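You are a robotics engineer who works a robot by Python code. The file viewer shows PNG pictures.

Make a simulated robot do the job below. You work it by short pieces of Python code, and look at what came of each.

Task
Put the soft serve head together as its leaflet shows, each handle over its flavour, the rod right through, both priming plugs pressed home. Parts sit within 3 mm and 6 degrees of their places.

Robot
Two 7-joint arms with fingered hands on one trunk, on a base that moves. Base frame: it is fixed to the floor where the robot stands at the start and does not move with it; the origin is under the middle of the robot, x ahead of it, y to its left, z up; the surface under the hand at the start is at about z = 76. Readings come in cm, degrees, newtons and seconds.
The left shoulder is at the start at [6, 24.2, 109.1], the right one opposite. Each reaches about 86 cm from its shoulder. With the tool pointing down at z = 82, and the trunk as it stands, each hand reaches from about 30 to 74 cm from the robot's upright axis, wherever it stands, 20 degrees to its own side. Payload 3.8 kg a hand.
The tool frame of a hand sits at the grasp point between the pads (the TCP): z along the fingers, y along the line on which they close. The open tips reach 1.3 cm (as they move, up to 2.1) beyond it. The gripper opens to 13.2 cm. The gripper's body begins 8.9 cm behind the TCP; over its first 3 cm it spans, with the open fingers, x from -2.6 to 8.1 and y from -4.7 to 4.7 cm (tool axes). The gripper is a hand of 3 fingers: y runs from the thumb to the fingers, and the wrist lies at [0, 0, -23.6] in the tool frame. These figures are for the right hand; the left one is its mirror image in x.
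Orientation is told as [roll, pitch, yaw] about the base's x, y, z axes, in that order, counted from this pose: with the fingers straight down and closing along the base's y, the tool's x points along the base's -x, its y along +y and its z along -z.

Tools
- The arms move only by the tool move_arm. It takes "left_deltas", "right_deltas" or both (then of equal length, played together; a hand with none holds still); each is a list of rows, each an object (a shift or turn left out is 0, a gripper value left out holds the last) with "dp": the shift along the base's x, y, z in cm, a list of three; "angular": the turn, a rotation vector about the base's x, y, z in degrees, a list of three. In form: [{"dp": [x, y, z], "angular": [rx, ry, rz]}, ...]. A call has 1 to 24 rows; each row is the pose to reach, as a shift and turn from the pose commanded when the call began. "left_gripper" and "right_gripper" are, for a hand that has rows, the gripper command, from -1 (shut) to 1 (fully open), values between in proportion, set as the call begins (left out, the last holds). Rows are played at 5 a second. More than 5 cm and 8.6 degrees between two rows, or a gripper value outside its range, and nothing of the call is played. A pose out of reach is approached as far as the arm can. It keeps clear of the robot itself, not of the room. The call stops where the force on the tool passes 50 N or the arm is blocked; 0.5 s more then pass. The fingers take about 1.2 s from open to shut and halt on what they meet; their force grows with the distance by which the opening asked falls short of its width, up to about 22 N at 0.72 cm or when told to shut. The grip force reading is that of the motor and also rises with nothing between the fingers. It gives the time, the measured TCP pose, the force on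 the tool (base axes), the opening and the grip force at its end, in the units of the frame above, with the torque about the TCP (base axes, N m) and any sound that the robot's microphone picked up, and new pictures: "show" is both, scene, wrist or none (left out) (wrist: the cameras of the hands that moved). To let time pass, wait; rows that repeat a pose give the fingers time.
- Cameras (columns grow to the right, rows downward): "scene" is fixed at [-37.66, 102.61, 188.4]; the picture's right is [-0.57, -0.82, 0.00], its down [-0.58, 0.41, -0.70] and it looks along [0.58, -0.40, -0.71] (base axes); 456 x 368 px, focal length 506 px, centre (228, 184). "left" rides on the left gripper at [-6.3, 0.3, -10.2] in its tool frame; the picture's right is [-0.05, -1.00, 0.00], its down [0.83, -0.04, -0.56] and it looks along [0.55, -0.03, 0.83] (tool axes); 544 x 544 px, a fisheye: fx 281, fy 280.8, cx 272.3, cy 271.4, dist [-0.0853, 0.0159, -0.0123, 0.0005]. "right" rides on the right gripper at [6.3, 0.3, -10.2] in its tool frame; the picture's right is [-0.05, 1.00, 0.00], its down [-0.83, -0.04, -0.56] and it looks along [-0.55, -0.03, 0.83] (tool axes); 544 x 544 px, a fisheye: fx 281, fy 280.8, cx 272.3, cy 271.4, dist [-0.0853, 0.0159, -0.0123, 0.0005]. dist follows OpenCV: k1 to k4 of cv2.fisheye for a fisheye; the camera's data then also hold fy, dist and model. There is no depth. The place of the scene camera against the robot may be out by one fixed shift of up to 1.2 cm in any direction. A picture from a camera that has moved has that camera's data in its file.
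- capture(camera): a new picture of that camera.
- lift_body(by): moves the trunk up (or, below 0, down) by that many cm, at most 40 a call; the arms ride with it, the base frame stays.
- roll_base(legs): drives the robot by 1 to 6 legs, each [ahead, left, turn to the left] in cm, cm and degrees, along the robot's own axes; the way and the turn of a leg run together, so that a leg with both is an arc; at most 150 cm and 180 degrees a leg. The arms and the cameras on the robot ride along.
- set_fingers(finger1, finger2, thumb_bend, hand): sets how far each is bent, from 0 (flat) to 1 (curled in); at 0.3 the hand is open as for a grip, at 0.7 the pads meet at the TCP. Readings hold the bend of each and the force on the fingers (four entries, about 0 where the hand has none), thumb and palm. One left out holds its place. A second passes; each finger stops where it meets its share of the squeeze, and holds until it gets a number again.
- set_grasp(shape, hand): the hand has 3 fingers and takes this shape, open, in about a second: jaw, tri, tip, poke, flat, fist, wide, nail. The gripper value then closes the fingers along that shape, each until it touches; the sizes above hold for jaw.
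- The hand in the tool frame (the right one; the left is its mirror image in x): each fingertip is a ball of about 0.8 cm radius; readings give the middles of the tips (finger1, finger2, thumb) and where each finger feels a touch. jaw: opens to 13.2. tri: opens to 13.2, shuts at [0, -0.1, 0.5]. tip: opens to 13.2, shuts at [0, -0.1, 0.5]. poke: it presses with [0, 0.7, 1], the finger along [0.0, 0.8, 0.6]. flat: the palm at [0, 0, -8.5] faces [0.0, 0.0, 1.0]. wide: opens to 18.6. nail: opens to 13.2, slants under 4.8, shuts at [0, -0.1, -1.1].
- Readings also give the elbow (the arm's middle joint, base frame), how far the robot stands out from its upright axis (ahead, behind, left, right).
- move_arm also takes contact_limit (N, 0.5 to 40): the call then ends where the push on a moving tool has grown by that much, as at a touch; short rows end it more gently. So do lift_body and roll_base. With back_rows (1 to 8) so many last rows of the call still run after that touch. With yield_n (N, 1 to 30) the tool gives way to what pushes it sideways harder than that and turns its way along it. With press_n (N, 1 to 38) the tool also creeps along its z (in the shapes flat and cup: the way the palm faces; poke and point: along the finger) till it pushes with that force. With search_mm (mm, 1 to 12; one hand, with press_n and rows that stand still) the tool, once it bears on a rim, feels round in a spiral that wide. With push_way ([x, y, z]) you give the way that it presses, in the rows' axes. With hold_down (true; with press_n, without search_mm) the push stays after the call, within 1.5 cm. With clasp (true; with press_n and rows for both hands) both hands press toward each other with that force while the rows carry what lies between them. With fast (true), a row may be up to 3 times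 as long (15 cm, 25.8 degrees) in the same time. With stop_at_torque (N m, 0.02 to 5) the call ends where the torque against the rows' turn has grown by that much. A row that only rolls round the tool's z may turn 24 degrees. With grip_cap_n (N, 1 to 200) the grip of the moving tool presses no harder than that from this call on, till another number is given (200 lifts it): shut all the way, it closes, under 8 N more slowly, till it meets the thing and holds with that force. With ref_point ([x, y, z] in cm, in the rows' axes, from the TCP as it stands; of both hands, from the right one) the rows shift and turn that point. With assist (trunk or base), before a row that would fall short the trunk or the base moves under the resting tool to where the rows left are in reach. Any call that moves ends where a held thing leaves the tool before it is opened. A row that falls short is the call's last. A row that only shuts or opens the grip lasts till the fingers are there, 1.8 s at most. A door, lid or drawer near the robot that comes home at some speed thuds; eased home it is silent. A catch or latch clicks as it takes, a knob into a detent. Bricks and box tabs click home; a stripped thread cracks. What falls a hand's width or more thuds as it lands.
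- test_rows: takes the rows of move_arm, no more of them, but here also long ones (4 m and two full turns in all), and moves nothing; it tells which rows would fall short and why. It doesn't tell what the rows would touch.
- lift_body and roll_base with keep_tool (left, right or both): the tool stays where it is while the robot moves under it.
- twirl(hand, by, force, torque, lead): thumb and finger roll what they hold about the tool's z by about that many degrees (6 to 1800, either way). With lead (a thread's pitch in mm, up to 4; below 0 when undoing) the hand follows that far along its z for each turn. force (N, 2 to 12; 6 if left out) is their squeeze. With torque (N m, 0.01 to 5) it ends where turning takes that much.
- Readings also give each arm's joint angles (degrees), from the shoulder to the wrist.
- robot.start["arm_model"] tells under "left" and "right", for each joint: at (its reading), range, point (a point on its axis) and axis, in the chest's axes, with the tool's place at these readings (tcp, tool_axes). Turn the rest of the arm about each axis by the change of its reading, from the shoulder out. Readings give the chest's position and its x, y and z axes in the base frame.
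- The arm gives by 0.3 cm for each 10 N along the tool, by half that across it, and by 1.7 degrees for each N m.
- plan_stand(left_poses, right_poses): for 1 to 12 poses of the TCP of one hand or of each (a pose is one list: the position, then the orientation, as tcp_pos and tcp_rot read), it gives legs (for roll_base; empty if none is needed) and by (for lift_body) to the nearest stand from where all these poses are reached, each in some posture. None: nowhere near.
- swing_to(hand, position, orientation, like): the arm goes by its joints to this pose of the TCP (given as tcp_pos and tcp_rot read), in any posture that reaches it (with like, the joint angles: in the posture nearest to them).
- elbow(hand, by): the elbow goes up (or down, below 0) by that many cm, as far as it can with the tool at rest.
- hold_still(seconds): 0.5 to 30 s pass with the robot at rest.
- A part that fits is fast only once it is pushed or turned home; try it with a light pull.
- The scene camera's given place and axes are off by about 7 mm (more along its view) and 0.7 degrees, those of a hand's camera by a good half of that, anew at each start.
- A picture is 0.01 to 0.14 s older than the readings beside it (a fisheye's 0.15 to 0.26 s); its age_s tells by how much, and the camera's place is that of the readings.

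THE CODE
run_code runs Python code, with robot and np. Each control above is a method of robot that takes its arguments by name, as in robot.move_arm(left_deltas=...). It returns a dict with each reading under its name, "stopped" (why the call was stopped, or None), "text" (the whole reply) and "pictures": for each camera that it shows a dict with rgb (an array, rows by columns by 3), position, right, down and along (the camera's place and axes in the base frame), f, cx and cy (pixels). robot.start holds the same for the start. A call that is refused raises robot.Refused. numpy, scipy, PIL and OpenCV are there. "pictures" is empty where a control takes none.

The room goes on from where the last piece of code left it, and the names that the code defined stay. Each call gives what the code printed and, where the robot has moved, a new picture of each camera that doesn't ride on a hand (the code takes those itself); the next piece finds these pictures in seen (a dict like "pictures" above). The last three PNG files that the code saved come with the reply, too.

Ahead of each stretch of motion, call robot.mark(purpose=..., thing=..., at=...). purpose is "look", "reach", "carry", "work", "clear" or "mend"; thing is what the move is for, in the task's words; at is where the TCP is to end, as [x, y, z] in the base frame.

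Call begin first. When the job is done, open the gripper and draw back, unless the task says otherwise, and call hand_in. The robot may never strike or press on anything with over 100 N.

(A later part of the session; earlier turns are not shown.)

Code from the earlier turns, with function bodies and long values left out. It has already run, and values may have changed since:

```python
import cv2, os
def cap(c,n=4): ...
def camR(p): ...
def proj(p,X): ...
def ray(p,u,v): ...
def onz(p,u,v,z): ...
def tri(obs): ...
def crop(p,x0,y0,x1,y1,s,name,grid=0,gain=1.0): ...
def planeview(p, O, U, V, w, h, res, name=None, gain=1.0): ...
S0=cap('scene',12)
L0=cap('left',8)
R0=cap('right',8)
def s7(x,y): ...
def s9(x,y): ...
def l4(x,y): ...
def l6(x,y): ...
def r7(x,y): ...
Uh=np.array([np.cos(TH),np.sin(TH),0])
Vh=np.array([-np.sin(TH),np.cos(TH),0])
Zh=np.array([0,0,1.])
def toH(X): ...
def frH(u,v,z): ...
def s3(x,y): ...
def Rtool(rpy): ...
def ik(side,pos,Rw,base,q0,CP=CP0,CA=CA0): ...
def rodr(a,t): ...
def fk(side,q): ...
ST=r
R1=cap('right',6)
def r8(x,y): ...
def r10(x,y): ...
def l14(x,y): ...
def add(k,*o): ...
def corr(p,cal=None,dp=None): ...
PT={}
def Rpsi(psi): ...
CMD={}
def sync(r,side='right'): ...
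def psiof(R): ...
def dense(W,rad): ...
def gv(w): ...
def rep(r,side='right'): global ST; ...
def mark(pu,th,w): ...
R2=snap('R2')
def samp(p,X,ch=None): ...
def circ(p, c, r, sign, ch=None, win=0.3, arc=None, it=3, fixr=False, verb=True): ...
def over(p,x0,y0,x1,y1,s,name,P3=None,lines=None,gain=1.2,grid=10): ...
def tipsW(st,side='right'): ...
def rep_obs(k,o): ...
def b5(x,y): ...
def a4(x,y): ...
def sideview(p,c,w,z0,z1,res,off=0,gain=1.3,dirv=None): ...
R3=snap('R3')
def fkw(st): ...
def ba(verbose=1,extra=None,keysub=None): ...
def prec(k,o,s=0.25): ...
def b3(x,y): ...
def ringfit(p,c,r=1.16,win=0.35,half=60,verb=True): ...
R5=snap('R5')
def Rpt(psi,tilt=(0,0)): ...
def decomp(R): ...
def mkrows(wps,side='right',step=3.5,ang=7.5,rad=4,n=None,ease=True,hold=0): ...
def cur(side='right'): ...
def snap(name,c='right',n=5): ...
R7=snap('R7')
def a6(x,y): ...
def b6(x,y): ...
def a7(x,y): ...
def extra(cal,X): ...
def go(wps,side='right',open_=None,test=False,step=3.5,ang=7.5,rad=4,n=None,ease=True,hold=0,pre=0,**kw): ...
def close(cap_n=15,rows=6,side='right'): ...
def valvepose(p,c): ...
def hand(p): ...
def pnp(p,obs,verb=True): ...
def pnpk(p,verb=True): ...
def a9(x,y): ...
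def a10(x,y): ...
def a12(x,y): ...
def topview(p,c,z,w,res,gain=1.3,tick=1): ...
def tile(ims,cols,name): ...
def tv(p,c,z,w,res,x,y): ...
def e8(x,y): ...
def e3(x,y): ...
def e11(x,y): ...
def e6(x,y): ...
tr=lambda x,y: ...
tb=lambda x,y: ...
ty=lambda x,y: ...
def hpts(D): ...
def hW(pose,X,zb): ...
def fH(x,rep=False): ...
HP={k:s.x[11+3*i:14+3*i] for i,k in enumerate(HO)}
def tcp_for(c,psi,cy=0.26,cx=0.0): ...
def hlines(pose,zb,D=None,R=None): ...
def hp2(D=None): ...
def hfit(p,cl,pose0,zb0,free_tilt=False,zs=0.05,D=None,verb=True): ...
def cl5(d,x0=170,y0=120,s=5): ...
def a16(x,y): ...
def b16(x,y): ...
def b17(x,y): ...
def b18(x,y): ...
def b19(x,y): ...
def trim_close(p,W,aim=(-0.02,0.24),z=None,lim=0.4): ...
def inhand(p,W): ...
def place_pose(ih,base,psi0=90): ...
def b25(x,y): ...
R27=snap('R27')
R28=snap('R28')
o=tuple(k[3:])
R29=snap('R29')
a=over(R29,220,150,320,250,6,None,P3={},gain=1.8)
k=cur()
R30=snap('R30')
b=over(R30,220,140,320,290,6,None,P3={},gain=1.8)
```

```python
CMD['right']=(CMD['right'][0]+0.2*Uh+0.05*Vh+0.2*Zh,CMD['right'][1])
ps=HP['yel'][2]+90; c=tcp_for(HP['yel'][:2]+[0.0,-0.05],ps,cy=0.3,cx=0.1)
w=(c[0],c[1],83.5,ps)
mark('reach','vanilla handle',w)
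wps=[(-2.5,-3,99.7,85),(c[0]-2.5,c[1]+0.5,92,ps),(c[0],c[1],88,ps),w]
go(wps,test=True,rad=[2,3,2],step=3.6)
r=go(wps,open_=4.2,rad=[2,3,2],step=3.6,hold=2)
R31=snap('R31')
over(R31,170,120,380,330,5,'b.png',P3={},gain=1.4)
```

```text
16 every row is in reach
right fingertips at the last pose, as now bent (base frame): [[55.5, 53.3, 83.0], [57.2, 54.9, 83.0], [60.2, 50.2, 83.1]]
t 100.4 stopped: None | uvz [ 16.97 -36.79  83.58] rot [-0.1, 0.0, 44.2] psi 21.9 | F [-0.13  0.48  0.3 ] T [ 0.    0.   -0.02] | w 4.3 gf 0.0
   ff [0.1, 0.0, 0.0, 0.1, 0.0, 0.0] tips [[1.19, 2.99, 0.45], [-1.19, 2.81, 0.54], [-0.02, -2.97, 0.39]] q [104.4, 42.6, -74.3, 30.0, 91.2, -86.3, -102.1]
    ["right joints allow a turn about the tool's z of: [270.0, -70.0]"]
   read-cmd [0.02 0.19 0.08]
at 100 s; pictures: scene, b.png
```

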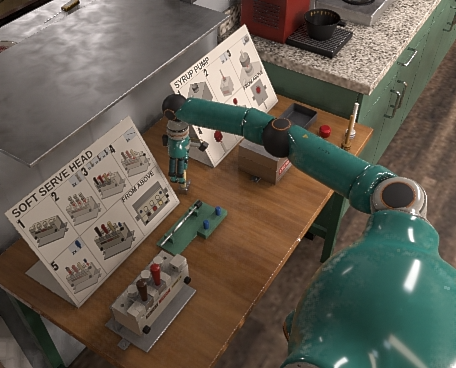

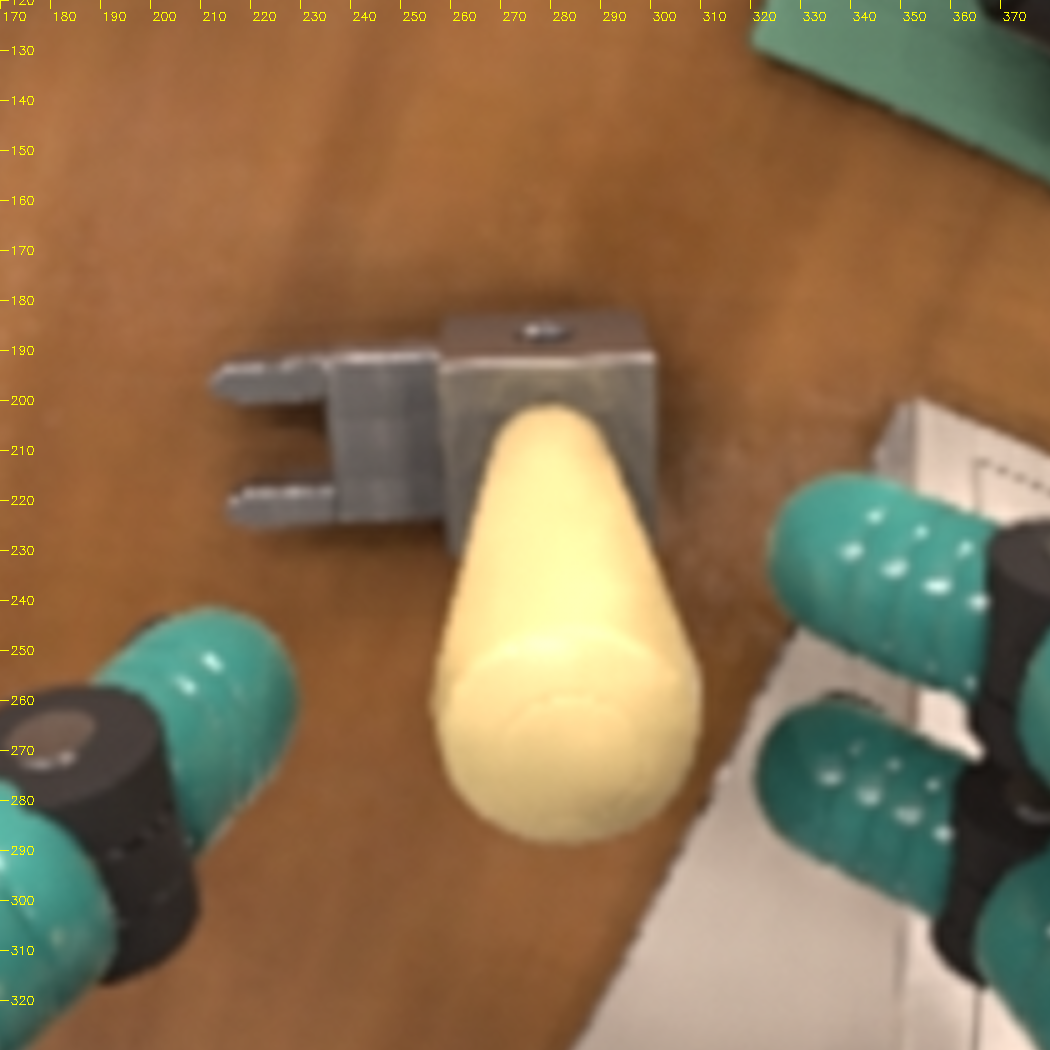

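```python
cl=cl5({'BR':(441,365),'FR':(656,356),'fr':(639,311),'hR':(546,331),'sR':(327,397),'sL':(335,488),'tR':(208,384),'tL':(226,513),'K':(566,736)})
x,W=hfit(R31,cl,HP['yel'],hand(R31)[0][2]-7.25,zs=0.1)
r=trim_close(R31,W,aim=(0.16,0.28))
R32=snap('R32')
over(R32,170,120,380,330,5,'b.png',P3={},gain=1.4)
```

```text
res {'BR': [-0.5, -0.1], 'FR': [-0.0, 0.2], 'fr': [0.3, -0.2], 'hR': [-0.1, 0.6], 'sR': [-0.3, 0.3], 'sL': [-0.1, -0.9], 'tR': [0.0, -0.1], 'tL': [-0.0, 0.2], 'K': [0.8, -0.1]}
base [ 16.56 -36.67  76.4 ] yaw -68.3 tilt [0. 0.] | grip pt in hand [0.29 0.37 0.57] base in hand [0.29 0.39 7.27] yaw-psi -90.1 hand [ 16.96 -36.91  83.67]
trim [-0.16  0.04]
t 102.5 stopped: None | uvz [ 16.84 -36.79  83.4 ] rot [-0.1, 0.0, 44.2] psi 21.9 | F [-0.13 -0.05 -0.5 ] T [0.04 0.01 0.01] | w 1.4 gf 9.8
   ff [6.3, 7.2, 0.0, 0.1, 13.3, 0.0] tips [[1.21, 1.6, 0.59], [-1.16, 1.72, 0.59], [0.04, -1.2, 0.24]] q [104.0, 43.7, -74.3, 32.3, 91.2, -86.2, -101.0]
    ["right joints allow a turn about the tool's z of: [270.0, -70.0]"]
   read-cmd [ 0.04  0.15 -0.1 ]
   touch [[0.71, 1.19, 0.41], [-0.74, 1.23, 0.41], [-0.15, -0.56, 0.31]]
at 102 s; pictures: scene, b.png
```

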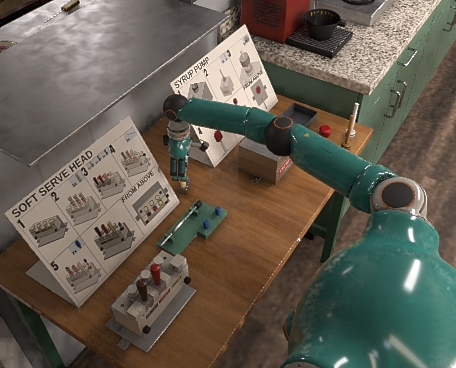

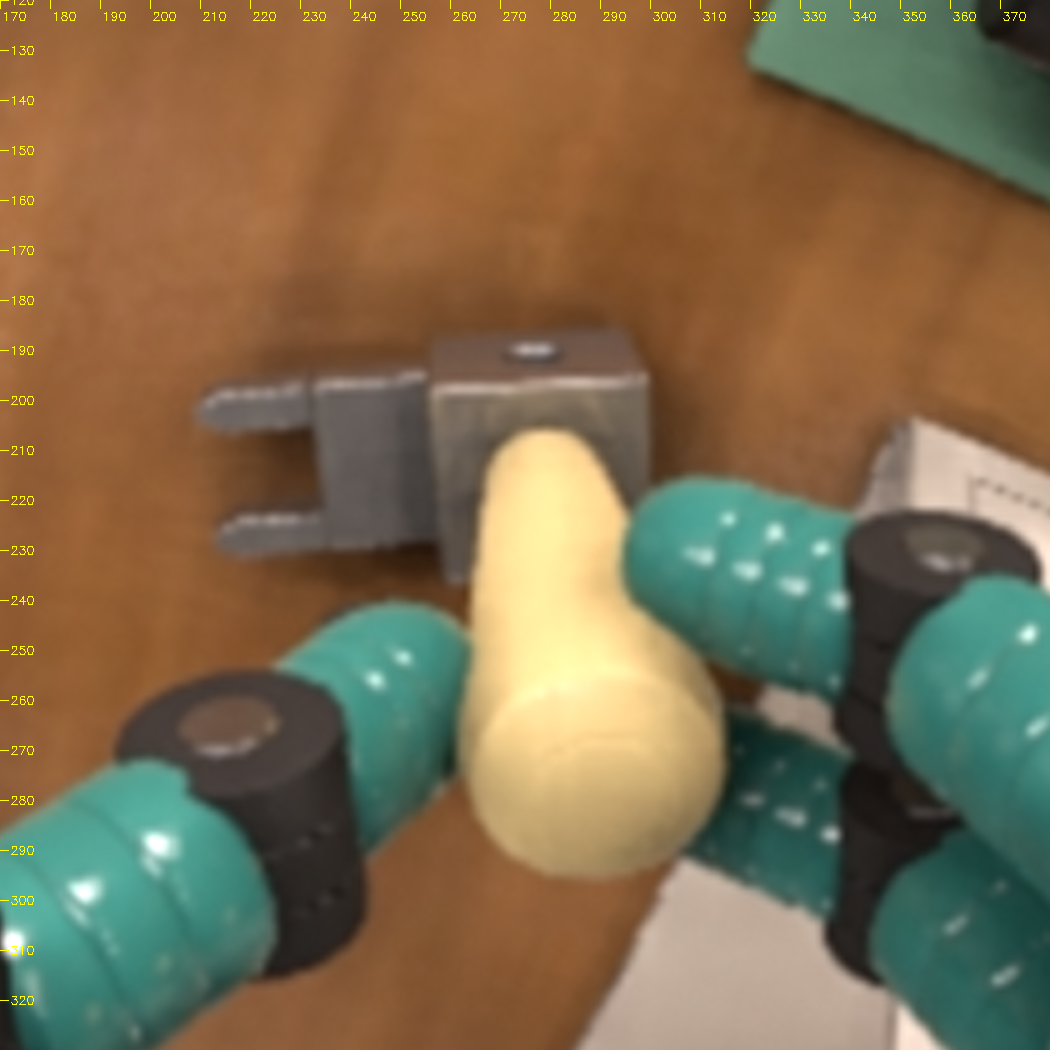

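```python
cl=cl5({'BR':(432,391),'FR':(649,377),'fr':(627,327),'hR':(533,352),'sR':(314,424),'sL':(324,514),'tR':(195,413),'tL':(214,541),'K':(594,775),'BL':(446,583)})
x,W=hfit(R32,cl,HP['yel'],hand(R32)[0][2]-7.1,zs=0.1,free_tilt=True)
IH=inhand(R32,W); HOFF=np.array([0.1,0.24,0.05])
w=place_pose(IH,(-6.8,-4.53,88.0)); print(np.array(w))
k=cur()
mark('carry','vanilla handle',place_pose(IH,(-3.74,-4.53,87.74)))
wps=[(k[0]-0.3,k[1],89,k[3]),(-10,-16,95.5,80),(-12,w[1]-0.3,w[2]+0.1)+w[3:],w]
go(wps,test=True,rad=[3,5,2.5])
r=go(wps,rad=[3,5,2.5],step=3,ang=7,hold=2)
R33=snap('R33')
over(R33,150,100,350,300,6,'b.png',P3={},gain=1.6)
```

```text
res {'BR': [-0.2, -0.2], 'FR': [-0.1, 0.0], 'fr': [-0.1, -0.1], 'hR': [0.3, 0.4], 'sR': [-0.1, 0.0], 'sL': [-0.0, -1.0], 'tR': [-0.1, -0.2], 'tL': [0.1, 0.3], 'K': [0.0, -0.0], 'BL': [0.2, 0.4]}
base [ 16.69 -36.72  76.59] yaw -67.8 tilt [-2.61 -0.37] | grip pt in hand [0.01 0.49 0.41] base in hand [0.09 0.21 7.11] yaw-psi -89.6 hand [ 16.84 -36.86  83.69]
[-6.39 -4.77 95.04 89.62  0.67  2.39]
18 every row is in reach
right fingertips at the last pose, as now bent (base frame): [[23.3, 71.4, 94.5], [22.3, 73.6, 94.6], [25.5, 73.6, 94.6]]
t 107.2 stopped: None | uvz [-6.37 -4.64 94.99] rot [2.6, -0.7, 112.0] psi 89.7 | F [ 0.33 -0.78 -0.5 ] T [ 0.04 -0.01  0.02] | w 1.33 gf 14.9
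   ff [6.1, 8.1, 0.0, 0.1, 13.0, 0.0] tips [[1.26, 1.48, 0.51], [-1.16, 1.72, 0.59], [-0.11, -1.32, 0.39]] q [118.1, 37.2, -71.0, 93.1, 101.1, -94.4, -97.1]
    ["right joints allow a turn about the tool's z of: [300.0, -70.0]"]
   read-cmd [ 0.02  0.12 -0.05]
   touch [[0.72, 1.23, 0.42], [-0.83, 1.18, 0.49], [-0.08, -0.67, 0.32]]
at 107 s; pictures: scene, b.png
```

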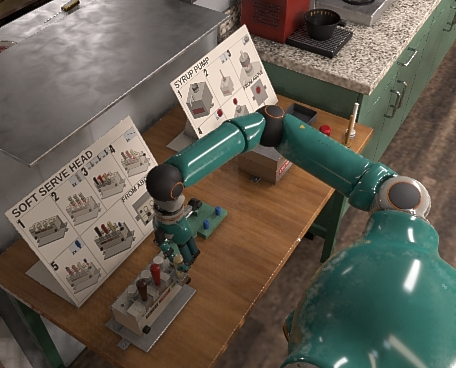

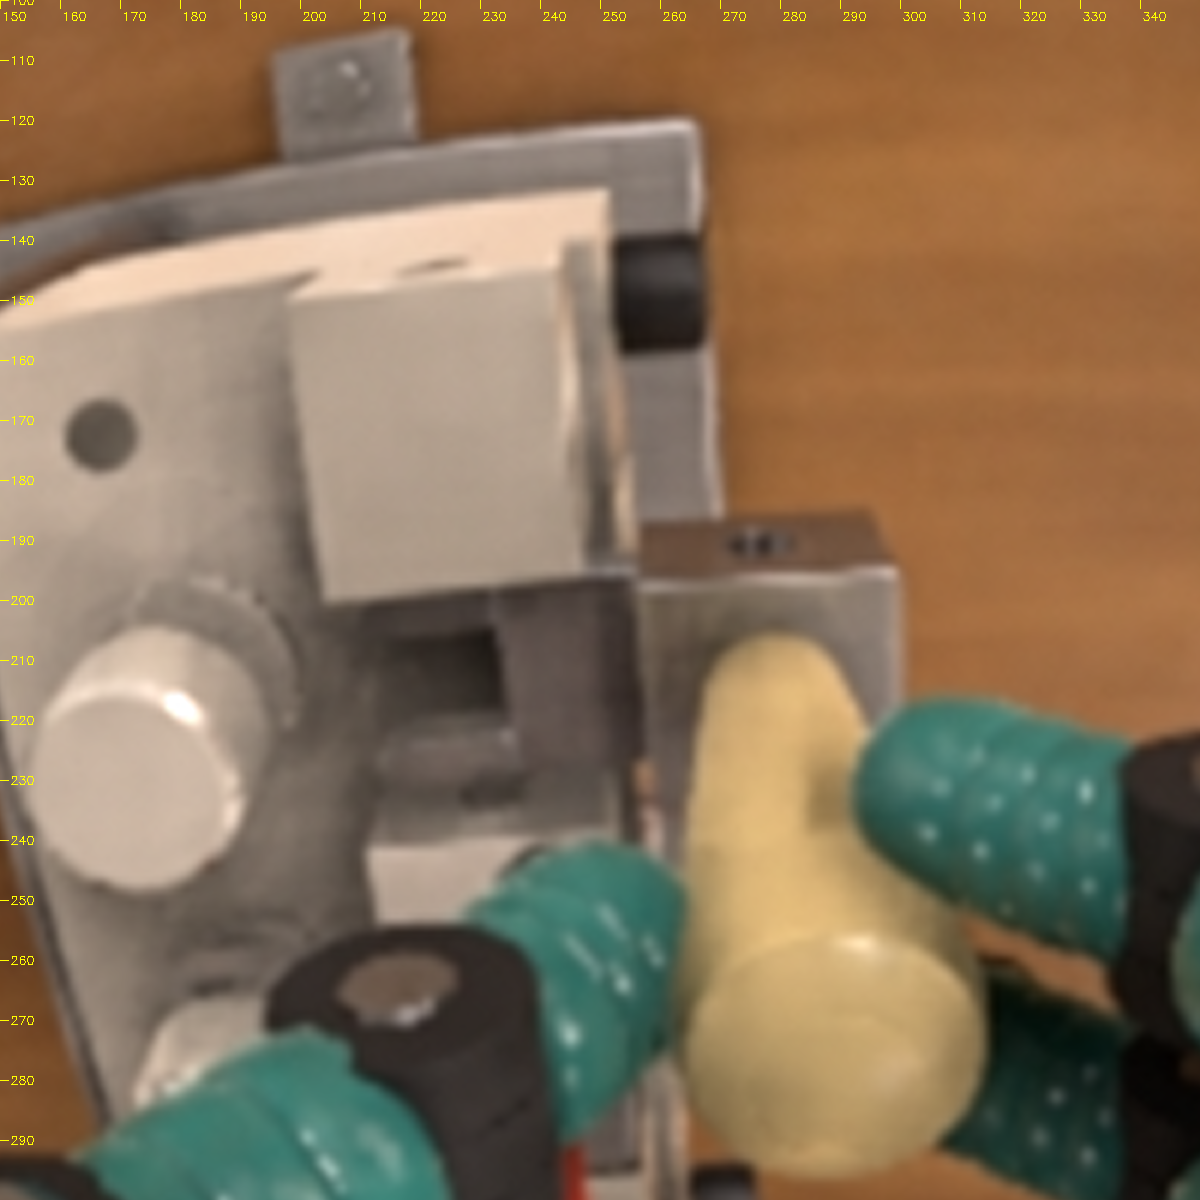

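```python
def b33(x,y): return (R33,150+x/6,100+y/6)
add('lugR_BR',b33(290,299)); add('lugR_FR',b33(557,265)); add('lugR_BL',b33(325,604)); add('lugR_FL',b33(586,571)); add('lug2_BR',b33(366,849)); add('platefr',b33(698,121)); add('tabFR',b33(410,30)); add('tabBR',b33(270,55)); add('rh_out',b33(434,266))
prec('holeR',circ(R33,toH(PT['holeR']),0.42,-1,win=0.45),0.3)
pnpk(R33)
cl=cl5({'BR':(638,588),'FR':(899,570),'fr':(872,509),'hR':(761,544),'sR':(497,628),'sL':(512,733),'tL':(376,765),'K':(836,1055)},150,100,6)
x,W=hfit(R33,cl,(-6.9,-4.5,0),hand(R33)[0][2]-7.1,zs=0.1,free_tilt=True)
print({n:toH(W(X)) for n,X in hp2().items() if n in('BR','BL','br','bl')})
tile([topview(R33,(-5,-5.5),89.95,9,100,1.8)],1,'a.png')
```

```text
R33 circle [ 0.3  -7.63 87.74] r 0.438 px [166.79 172.6 ] mad 0.003
R33 pnp [-0.14  0.01  0.13  0.06  0.01  0.01] res [0.4 0.4 1.1 1.5 0.6 0.9 0.4 0.6 0.3] hand [-6.26 -4.5  95.01] (np.float64(89.71271593419034), array([0.49, 2.64])) hand-cmd [ 0.13  0.27 -0.03]
res {'BR': [-0.1, -0.1], 'FR': [0.0, 0.3], 'fr': [0.0, 0.0], 'hR': [0.1, -0.1], 'sR': [-0.0, -0.1], 'sL': [-0.5, -0.6], 'tL': [0.4, 0.8], 'K': [0.0, -0.0]}
base [-6.8  -4.55 87.91] yaw 0.1 tilt [-0.74  0.11] | grip pt in hand [-0.02  0.51  0.43] base in hand [0.12 0.21 7.12] yaw-psi -89.6 hand [-6.26 -4.5  95.01]
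{'BL': array([-5.53, -3.23, 90.  ]), 'BR': array([-5.53, -5.81, 90.03]), 'br': array([-5.53, -5.84, 87.92]), 'bl': array([-5.54, -3.26, 87.89])}
at 107 s; pictures: a.png
```

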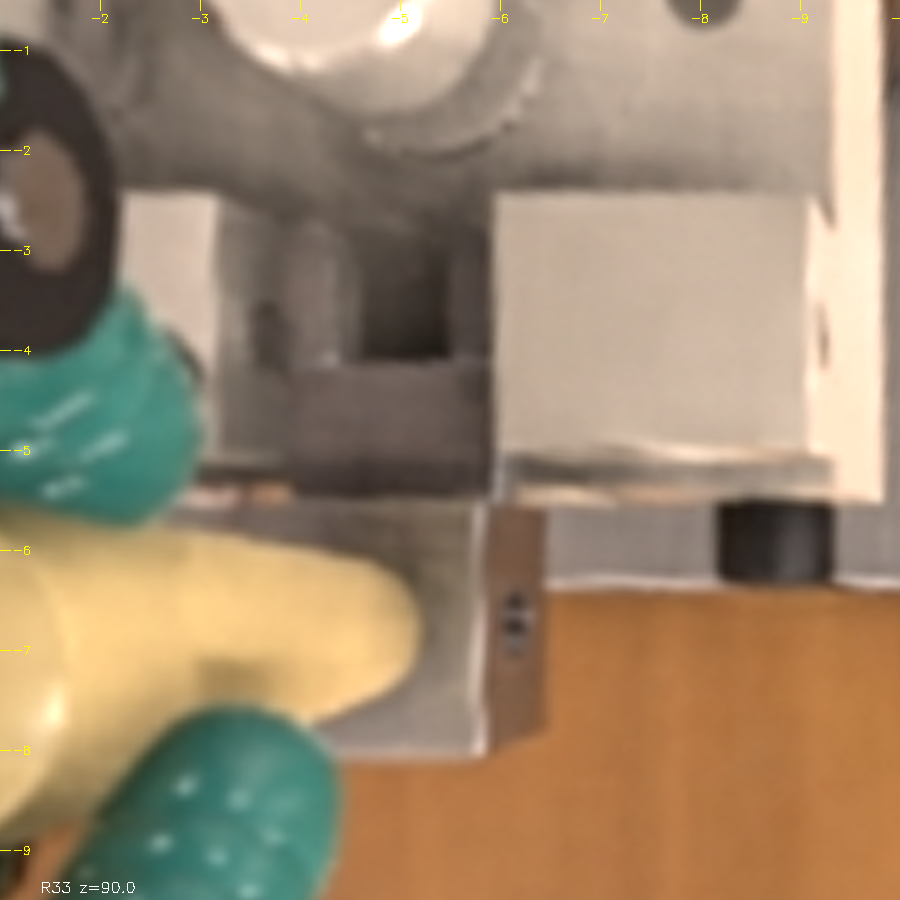

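```python
k=cur(); o=(k[3],k[4]+0.2,k[5])
r=go([(k[0]+0.3,k[1]-0.04,k[2]+0.07)+o,(k[0]+2.95,k[1]-0.04,k[2]+0.05)+o],step=0.3,ang=0.8,rad=0.02,contact_limit=3.5,hold=2)
R34=snap('R34')
over(R34,190,130,330,260,8,'b.png',P3={},gain=1.6)
```

```text
t 110.2 stopped: None | uvz [-3.45 -4.61 95.06] rot [2.6, -0.6, 112.0] psi 89.7 | F [-0.13  0.48 -0.9 ] T [-0.01  0.02  0.02] | w 1.35 gf 14.8
   ff [5.9, 9.3, 0.0, 0.0, 13.7, 0.0] tips [[1.26, 1.48, 0.51], [-1.24, 1.55, 0.52], [-0.11, -1.32, 0.39]] q [118.7, 36.0, -72.1, 86.3, 100.8, -94.6, -102.7]
    ["right joints allow a turn about the tool's z of: [310.0, -70.0]"]
   read-cmd [-0.    0.2  -0.03]
   touch [[0.71, 1.22, 0.35], [-0.91, 1.18, 0.37], [-0.12, -0.75, 0.3]]
at 110 s; pictures: scene, b.png
```

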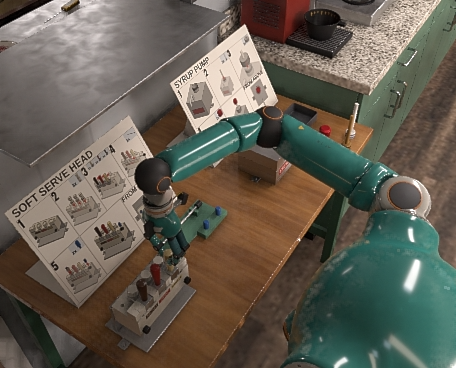

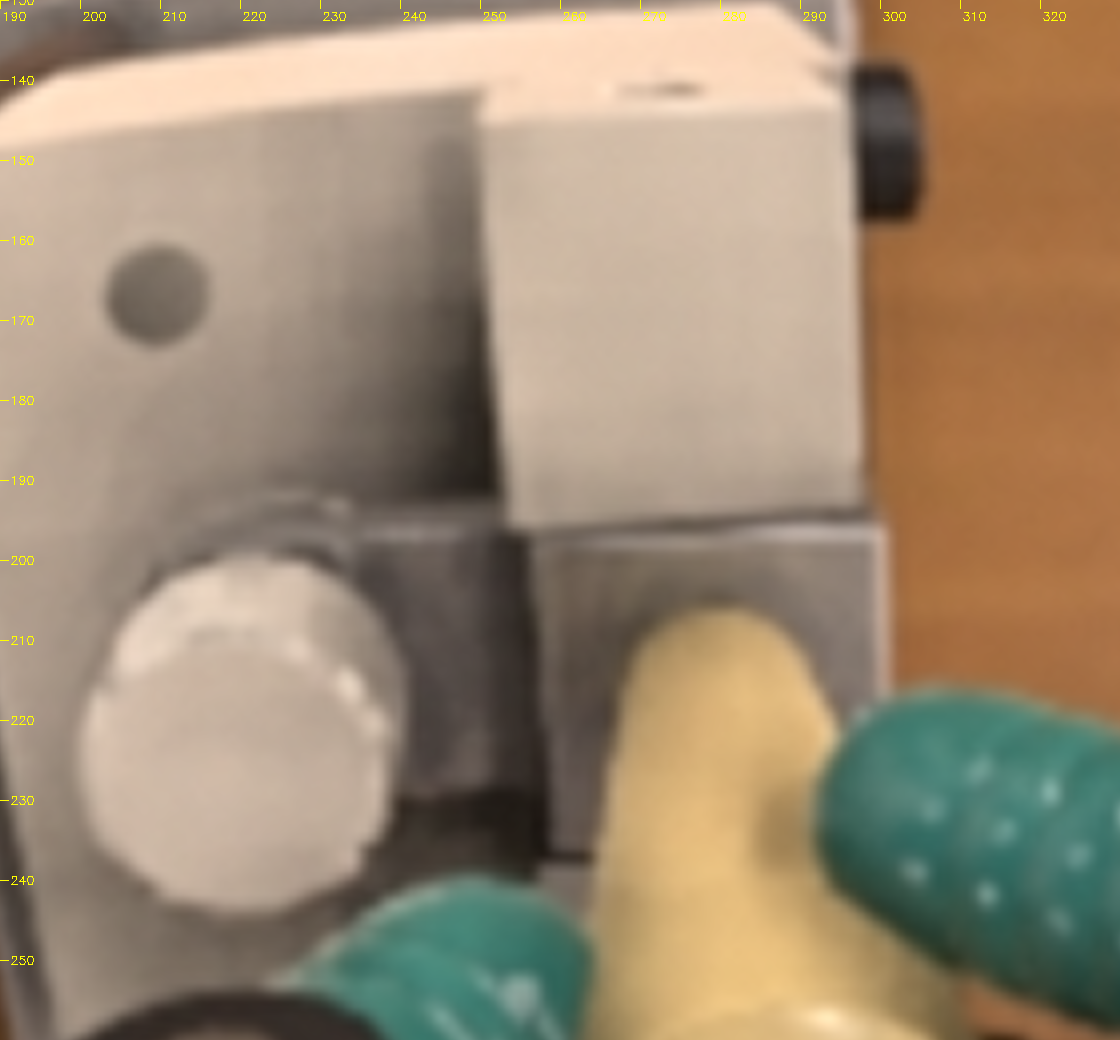

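```python
k=cur(); o=tuple(k[3:])
r=go([(k[0]+0.19,k[1],k[2]-0.04)+o,(k[0]+0.19,k[1],k[2]-0.36)+o],step=0.13,rad=0.03,ease=False,contact_limit=3,hold=2)
R35=snap('R35')
over(R35,190,130,330,260,8,'b.png',P3={},gain=1.6)
```

```text
t 111.6 stopped: stopped in row 5 (right hand): the force on the tool changed by as much as was asked; the commanded pose now lies on the row's line, as far along as the tool got | uvz [-3.25 -4.66 94.93] rot [2.6, -0.6, 112.0] psi 89.7 | F [-1.16 -0.71  0.3 ] T [-0.02 -0.01  0.02] | w 1.36 gf 14.5
   ff [6.1, 9.2, 0.0, 0.0, 13.9, 0.0] tips [[1.26, 1.48, 0.51], [-1.24, 1.55, 0.52], [-0.11, -1.32, 0.39]] q [118.5, 35.8, -72.1, 85.9, 100.5, -94.5, -103.1]
    ["right joints allow a turn about the tool's z of: [310.0, -70.0]", "stopped in row 5 (right hand): the force on the tool changed by as much as was asked; the commanded pose now lies on the row's line, as far along as the tool got"]
   cmd now [-3.25 -4.81 94.93 89.62  0.87  2.39]
   touch [[0.69, 1.15, 0.45], [-0.88, 1.24, 0.37], [-0.11, -0.73, 0.31]]
at 112 s; pictures: scene, b.png
```

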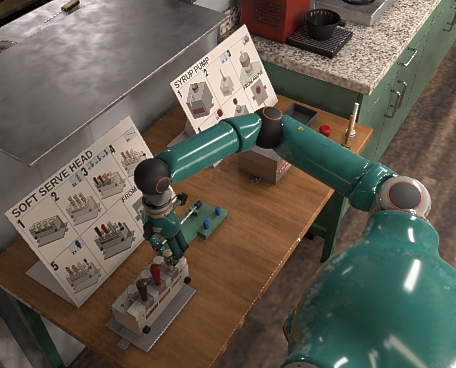

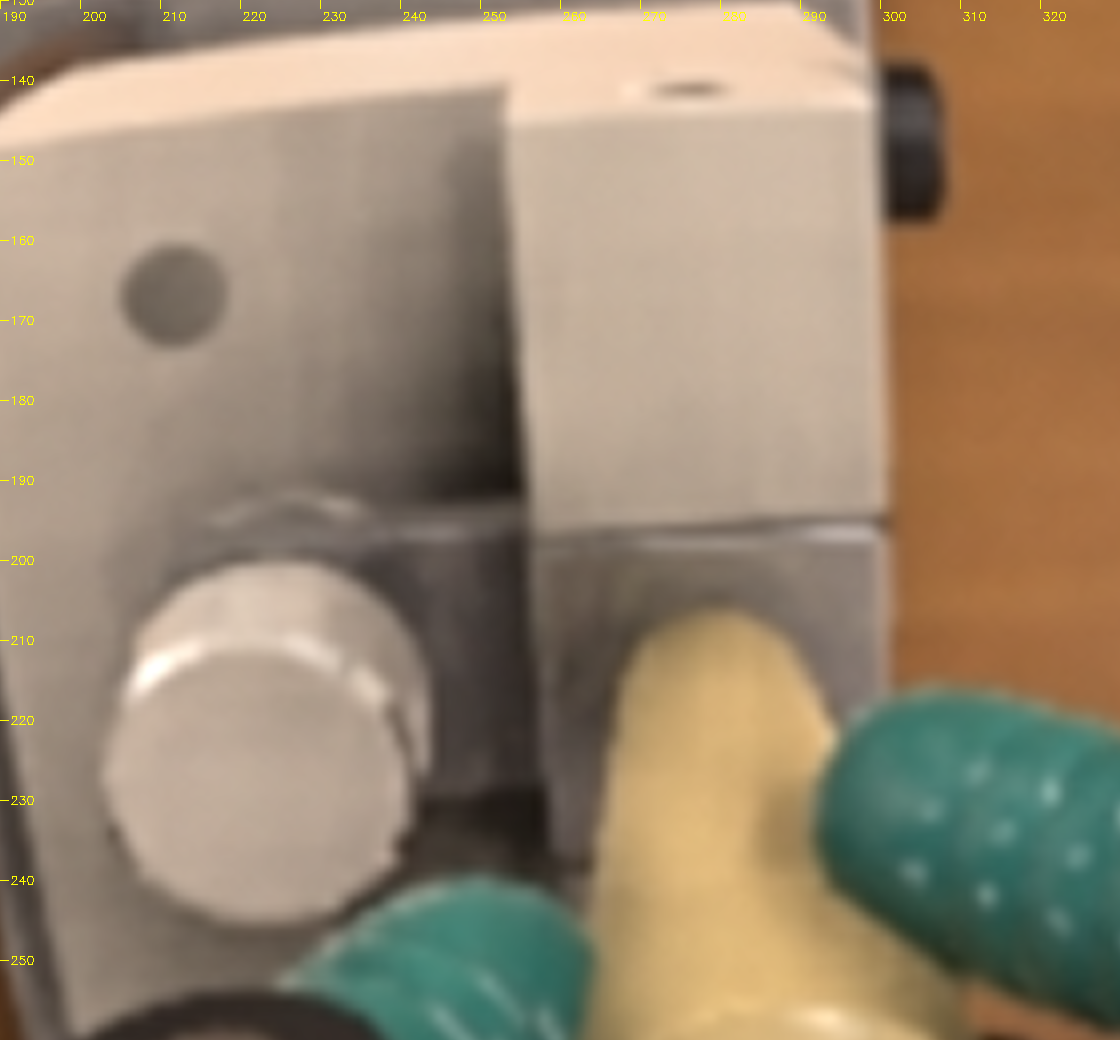

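```python
k=cur(); o=tuple(k[3:])
mark('clear','vanilla handle',(k[0],k[1],98.5))
r=go([(k[0],k[1],98.5)+o],open_=3.8,pre=3,step=1.6,ease=False,hold=1)
R36=snap('R36'); over(R36,200,120,340,300,6,'a.png',P3={},gain=1.6)
def intool(p,u,v,x):
    h,R=hand(p); q=corr(p); d=R.T@ray(q,u,v); o=R.T@(q['position']-h); return o+d*(x-o[0])/d[0]
for p,nm,lst in [(R3,'open3.5',[(188,266,.95),(122,314,1.1),(378,231,2.15),(437,274,2.3)]),(R5,'shut1.7',[(208,264,.95),(356,229,2.15)])]:
    for u,v,x_ in lst: print(nm,intool(p,u,v,x_))
def rectview(p,u0,u1,v0,v1,z,res,gain=1.4):
    o=planeview(corr(p),frH(u1,v1,z),-Vh,-Uh,v1-v0,u1-u0,res,None,gain)
    for u in np.arange(np.ceil(u0),u1,1):
        y=int(round((u1-u)*res)); cv2.line(o,(0,y),(10,y),(255,255,0),1); cv2.putText(o,'%g'%u,(12,y+4),0,0.4,(255,255,0),1)
    for v in np.arange(np.ceil(v0),v1,1):
        x=int(round((v1-v)*res)); cv2.line(o,(x,0),(x,10),(255,255,0),1); cv2.putText(o,'%g'%v,(x-12,22),0,0.4,(255,255,0),1)
    cv2.putText(o,'%s z=%.1f'%(p['name'],z),(40,o.shape[0]-8),0,0.5,(255,255,255),1); return o
tile([rectview(p,6.5,11,-36,-14,78.6,55) for p in (L0,R32,R1,R2,R7)],1,'b.png')
over(R32,0,0,544,544,2,'c.png',grid=50)
```

```text
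t 114.1 stopped: None | uvz [-3.2  -4.71 98.67] rot [2.6, -0.6, 111.9] psi 89.6 | F [-0.06 -0.41  0.1 ] T [-0.01  0.   -0.03] | w 3.74 gf 0.1
   ff [0.0, 0.1, 0.0, 0.1, 0.0, 0.0] tips [[1.2, 2.7, 0.5], [-1.19, 2.69, 0.61], [0.02, -2.83, 0.41]] q [121.3, 36.0, -69.9, 83.8, 102.7, -98.0, -103.7]
    ["right joints allow a turn about the tool's z of: [310.0, -70.0]"]
   read-cmd [0.06 0.1  0.17]
open3.5 [ 0.95 -3.41 -1.56]
open3.5 [ 1.1  -5.1  -4.59]
open3.5 [ 2.15  3.96 -1.54]
open3.5 [ 2.3   4.89 -4.7 ]
shut1.7 [ 0.95 -2.59 -1.48]
shut1.7 [ 2.15  3.11 -1.36]
at 114 s; pictures: scene, a.png, b.png, c.png
```

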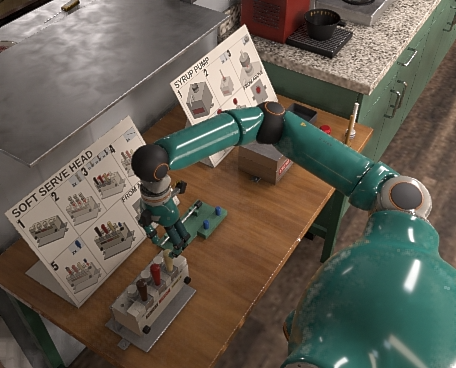

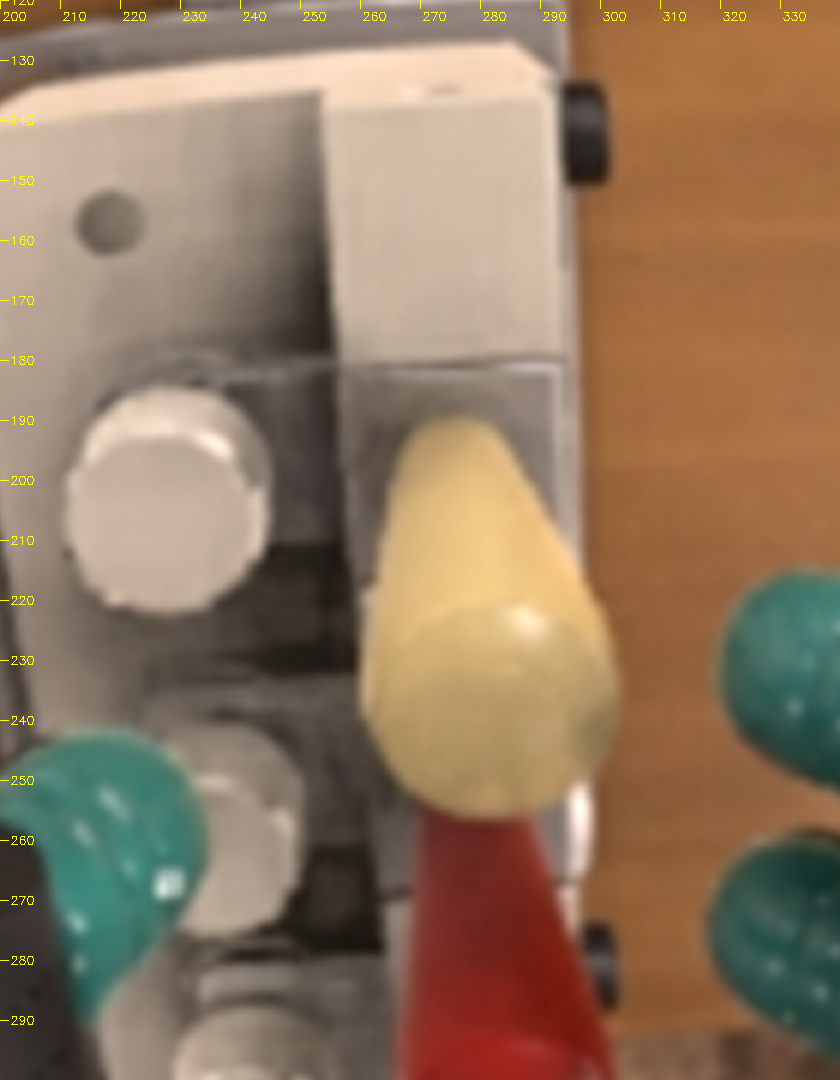

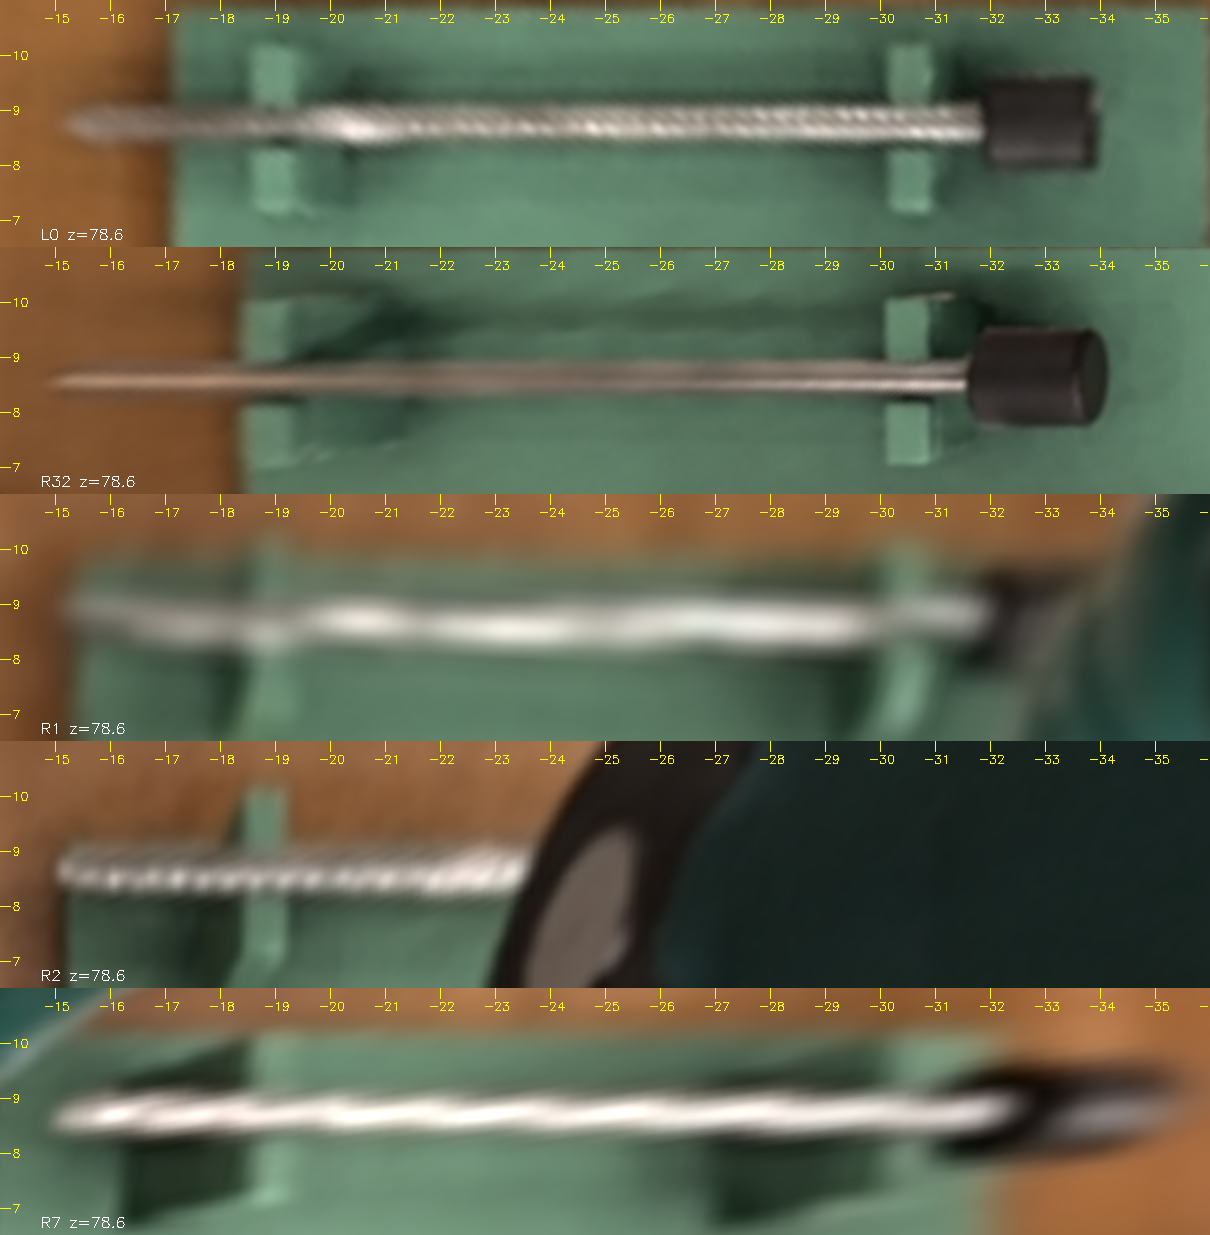

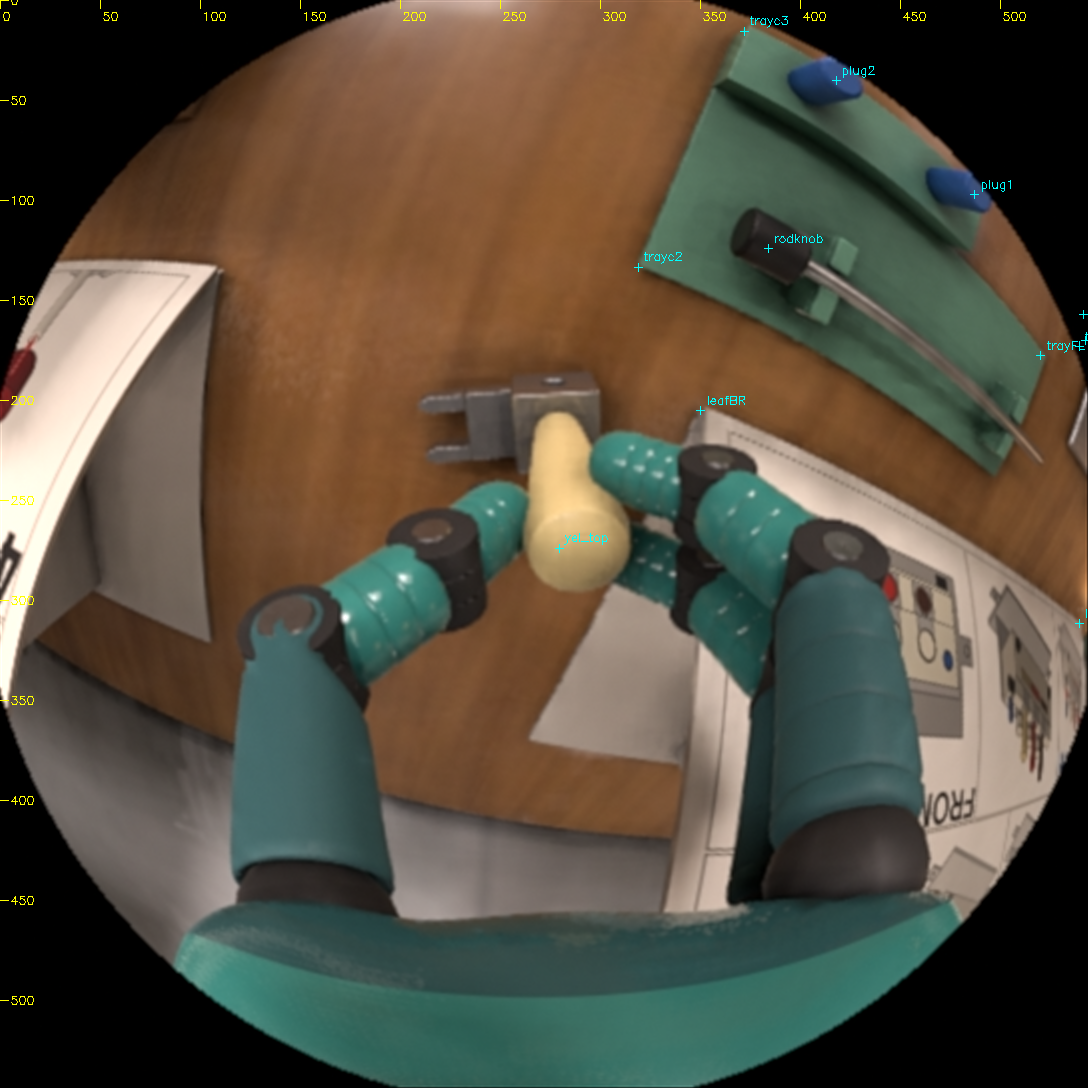

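```python
w=(8.62,-27.65,79.0,90)
mark('reach','rod',w)
wps=[(-1.5,-9.5,99,90),(8.62,-27.65,87,90),w]
go(wps,test=True,rad=[2,4])
r=go(wps,open_=2.8,rad=[2,4],step=3,hold=2)
R37=snap('R37')
def rodlines(u,z,vt=-15.15,r=0.31):
    return [np.array([frH(u+s*r,v,z) for v in np.linspace(vt-16.75,vt,30)]) for s in(1,-1)]
over(R37,180,90,380,470,3,'a.png',P3=tipsW(ST),lines=rodlines(8.7,78.6),gain=1.5)
over(R37,180,90,380,470,3,'b.png',P3={},gain=1.5)
```

```text
13 every row is in reach
right fingertips at the last pose, as now bent (base frame): [[44.9, 55.5, 78.5], [44.0, 57.7, 78.5], [49.5, 58.7, 78.6]]
t 117.5 stopped: None | uvz [  8.63 -27.53  79.16] rot [0.1, 0.3, 112.5] psi 90.2 | F [ 0.08  0.19 -0.2 ] T [ 0.01 -0.01  0.03] | w 2.81 gf 0.0
   ff [0.0, 0.0, 0.1, 0.0, 0.1, 0.1] tips [[1.2, 2.21, 0.46], [-1.14, 2.22, 0.45], [-0.04, -2.24, 0.44]] q [98.5, 52.8, -76.3, 73.1, 88.7, -80.8, -138.2]
    ["right joints allow a turn about the tool's z of: [310.0, -30.0]"]
   read-cmd [0.01 0.12 0.16]
at 118 s; pictures: scene, a.png, b.png
```

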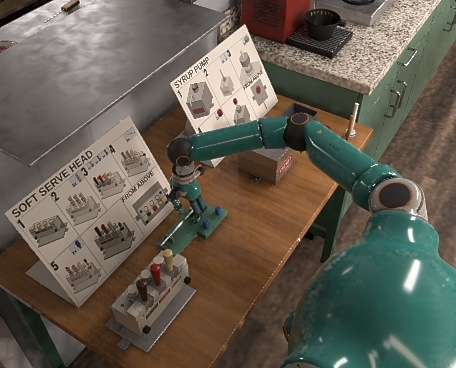

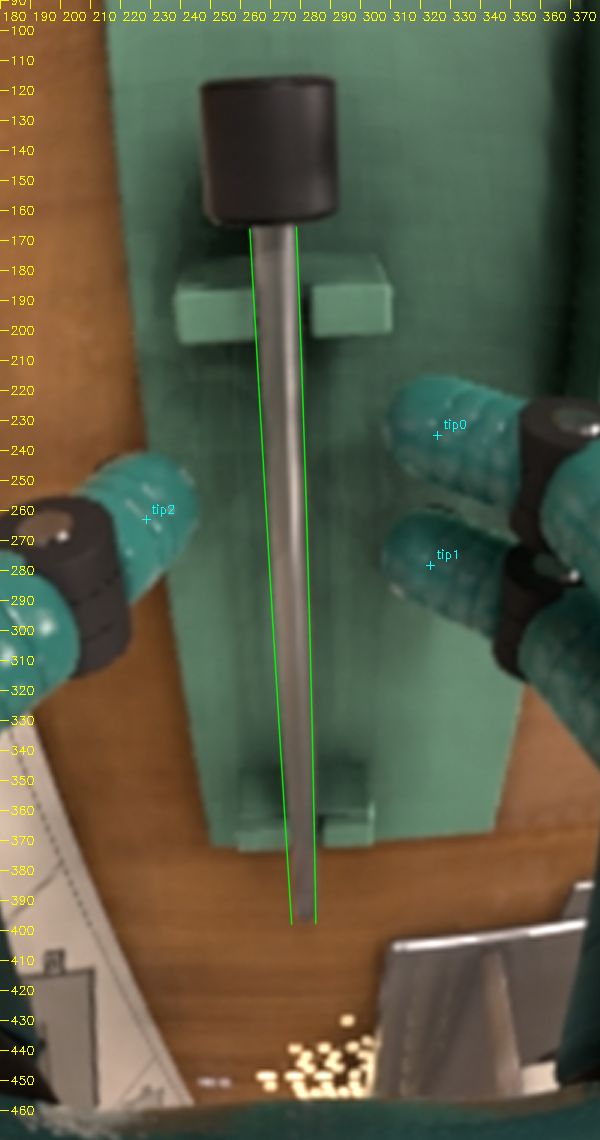

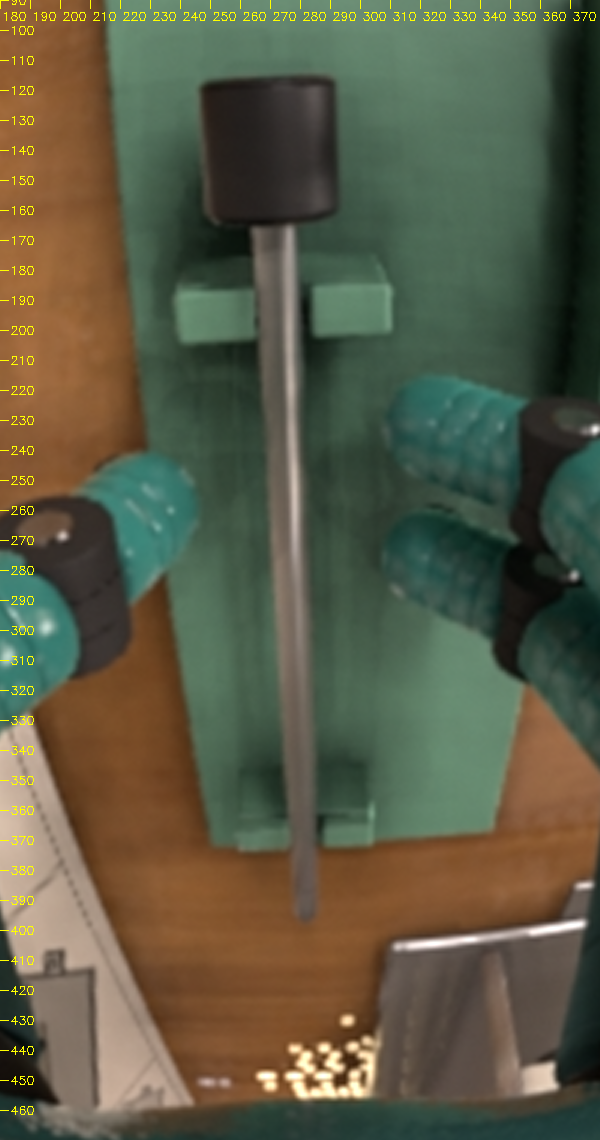

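```python
tile([rectview(R37,6.5,11,-36,-14,z,55,1.6) for z in (78.3,78.6,78.9)]+[rectview(L0,6.5,11,-36,-14,78.6,55)],1,'b.png')
tile([crop(R37,235,105,325,215,8,None,10,1.8),crop(R37,245,335,315,410,10,None,10,1.8)],2,'a.png')
h,R=hand(R37); print(toH(h),toH(R37['cmd'][0]))
# side views of the rod's height
tile([planeview(corr(p),frH(8.7,-14,81),-Vh,-Zh,22,5,55,None,1.4) for p in (S0,R2,R3,R0,R1)],1,'c.png')
```

```text
[  8.71 -27.7   79.11] [  8.62 -27.65  79.  ]
at 118 s; pictures: b.png, a.png, c.png
```

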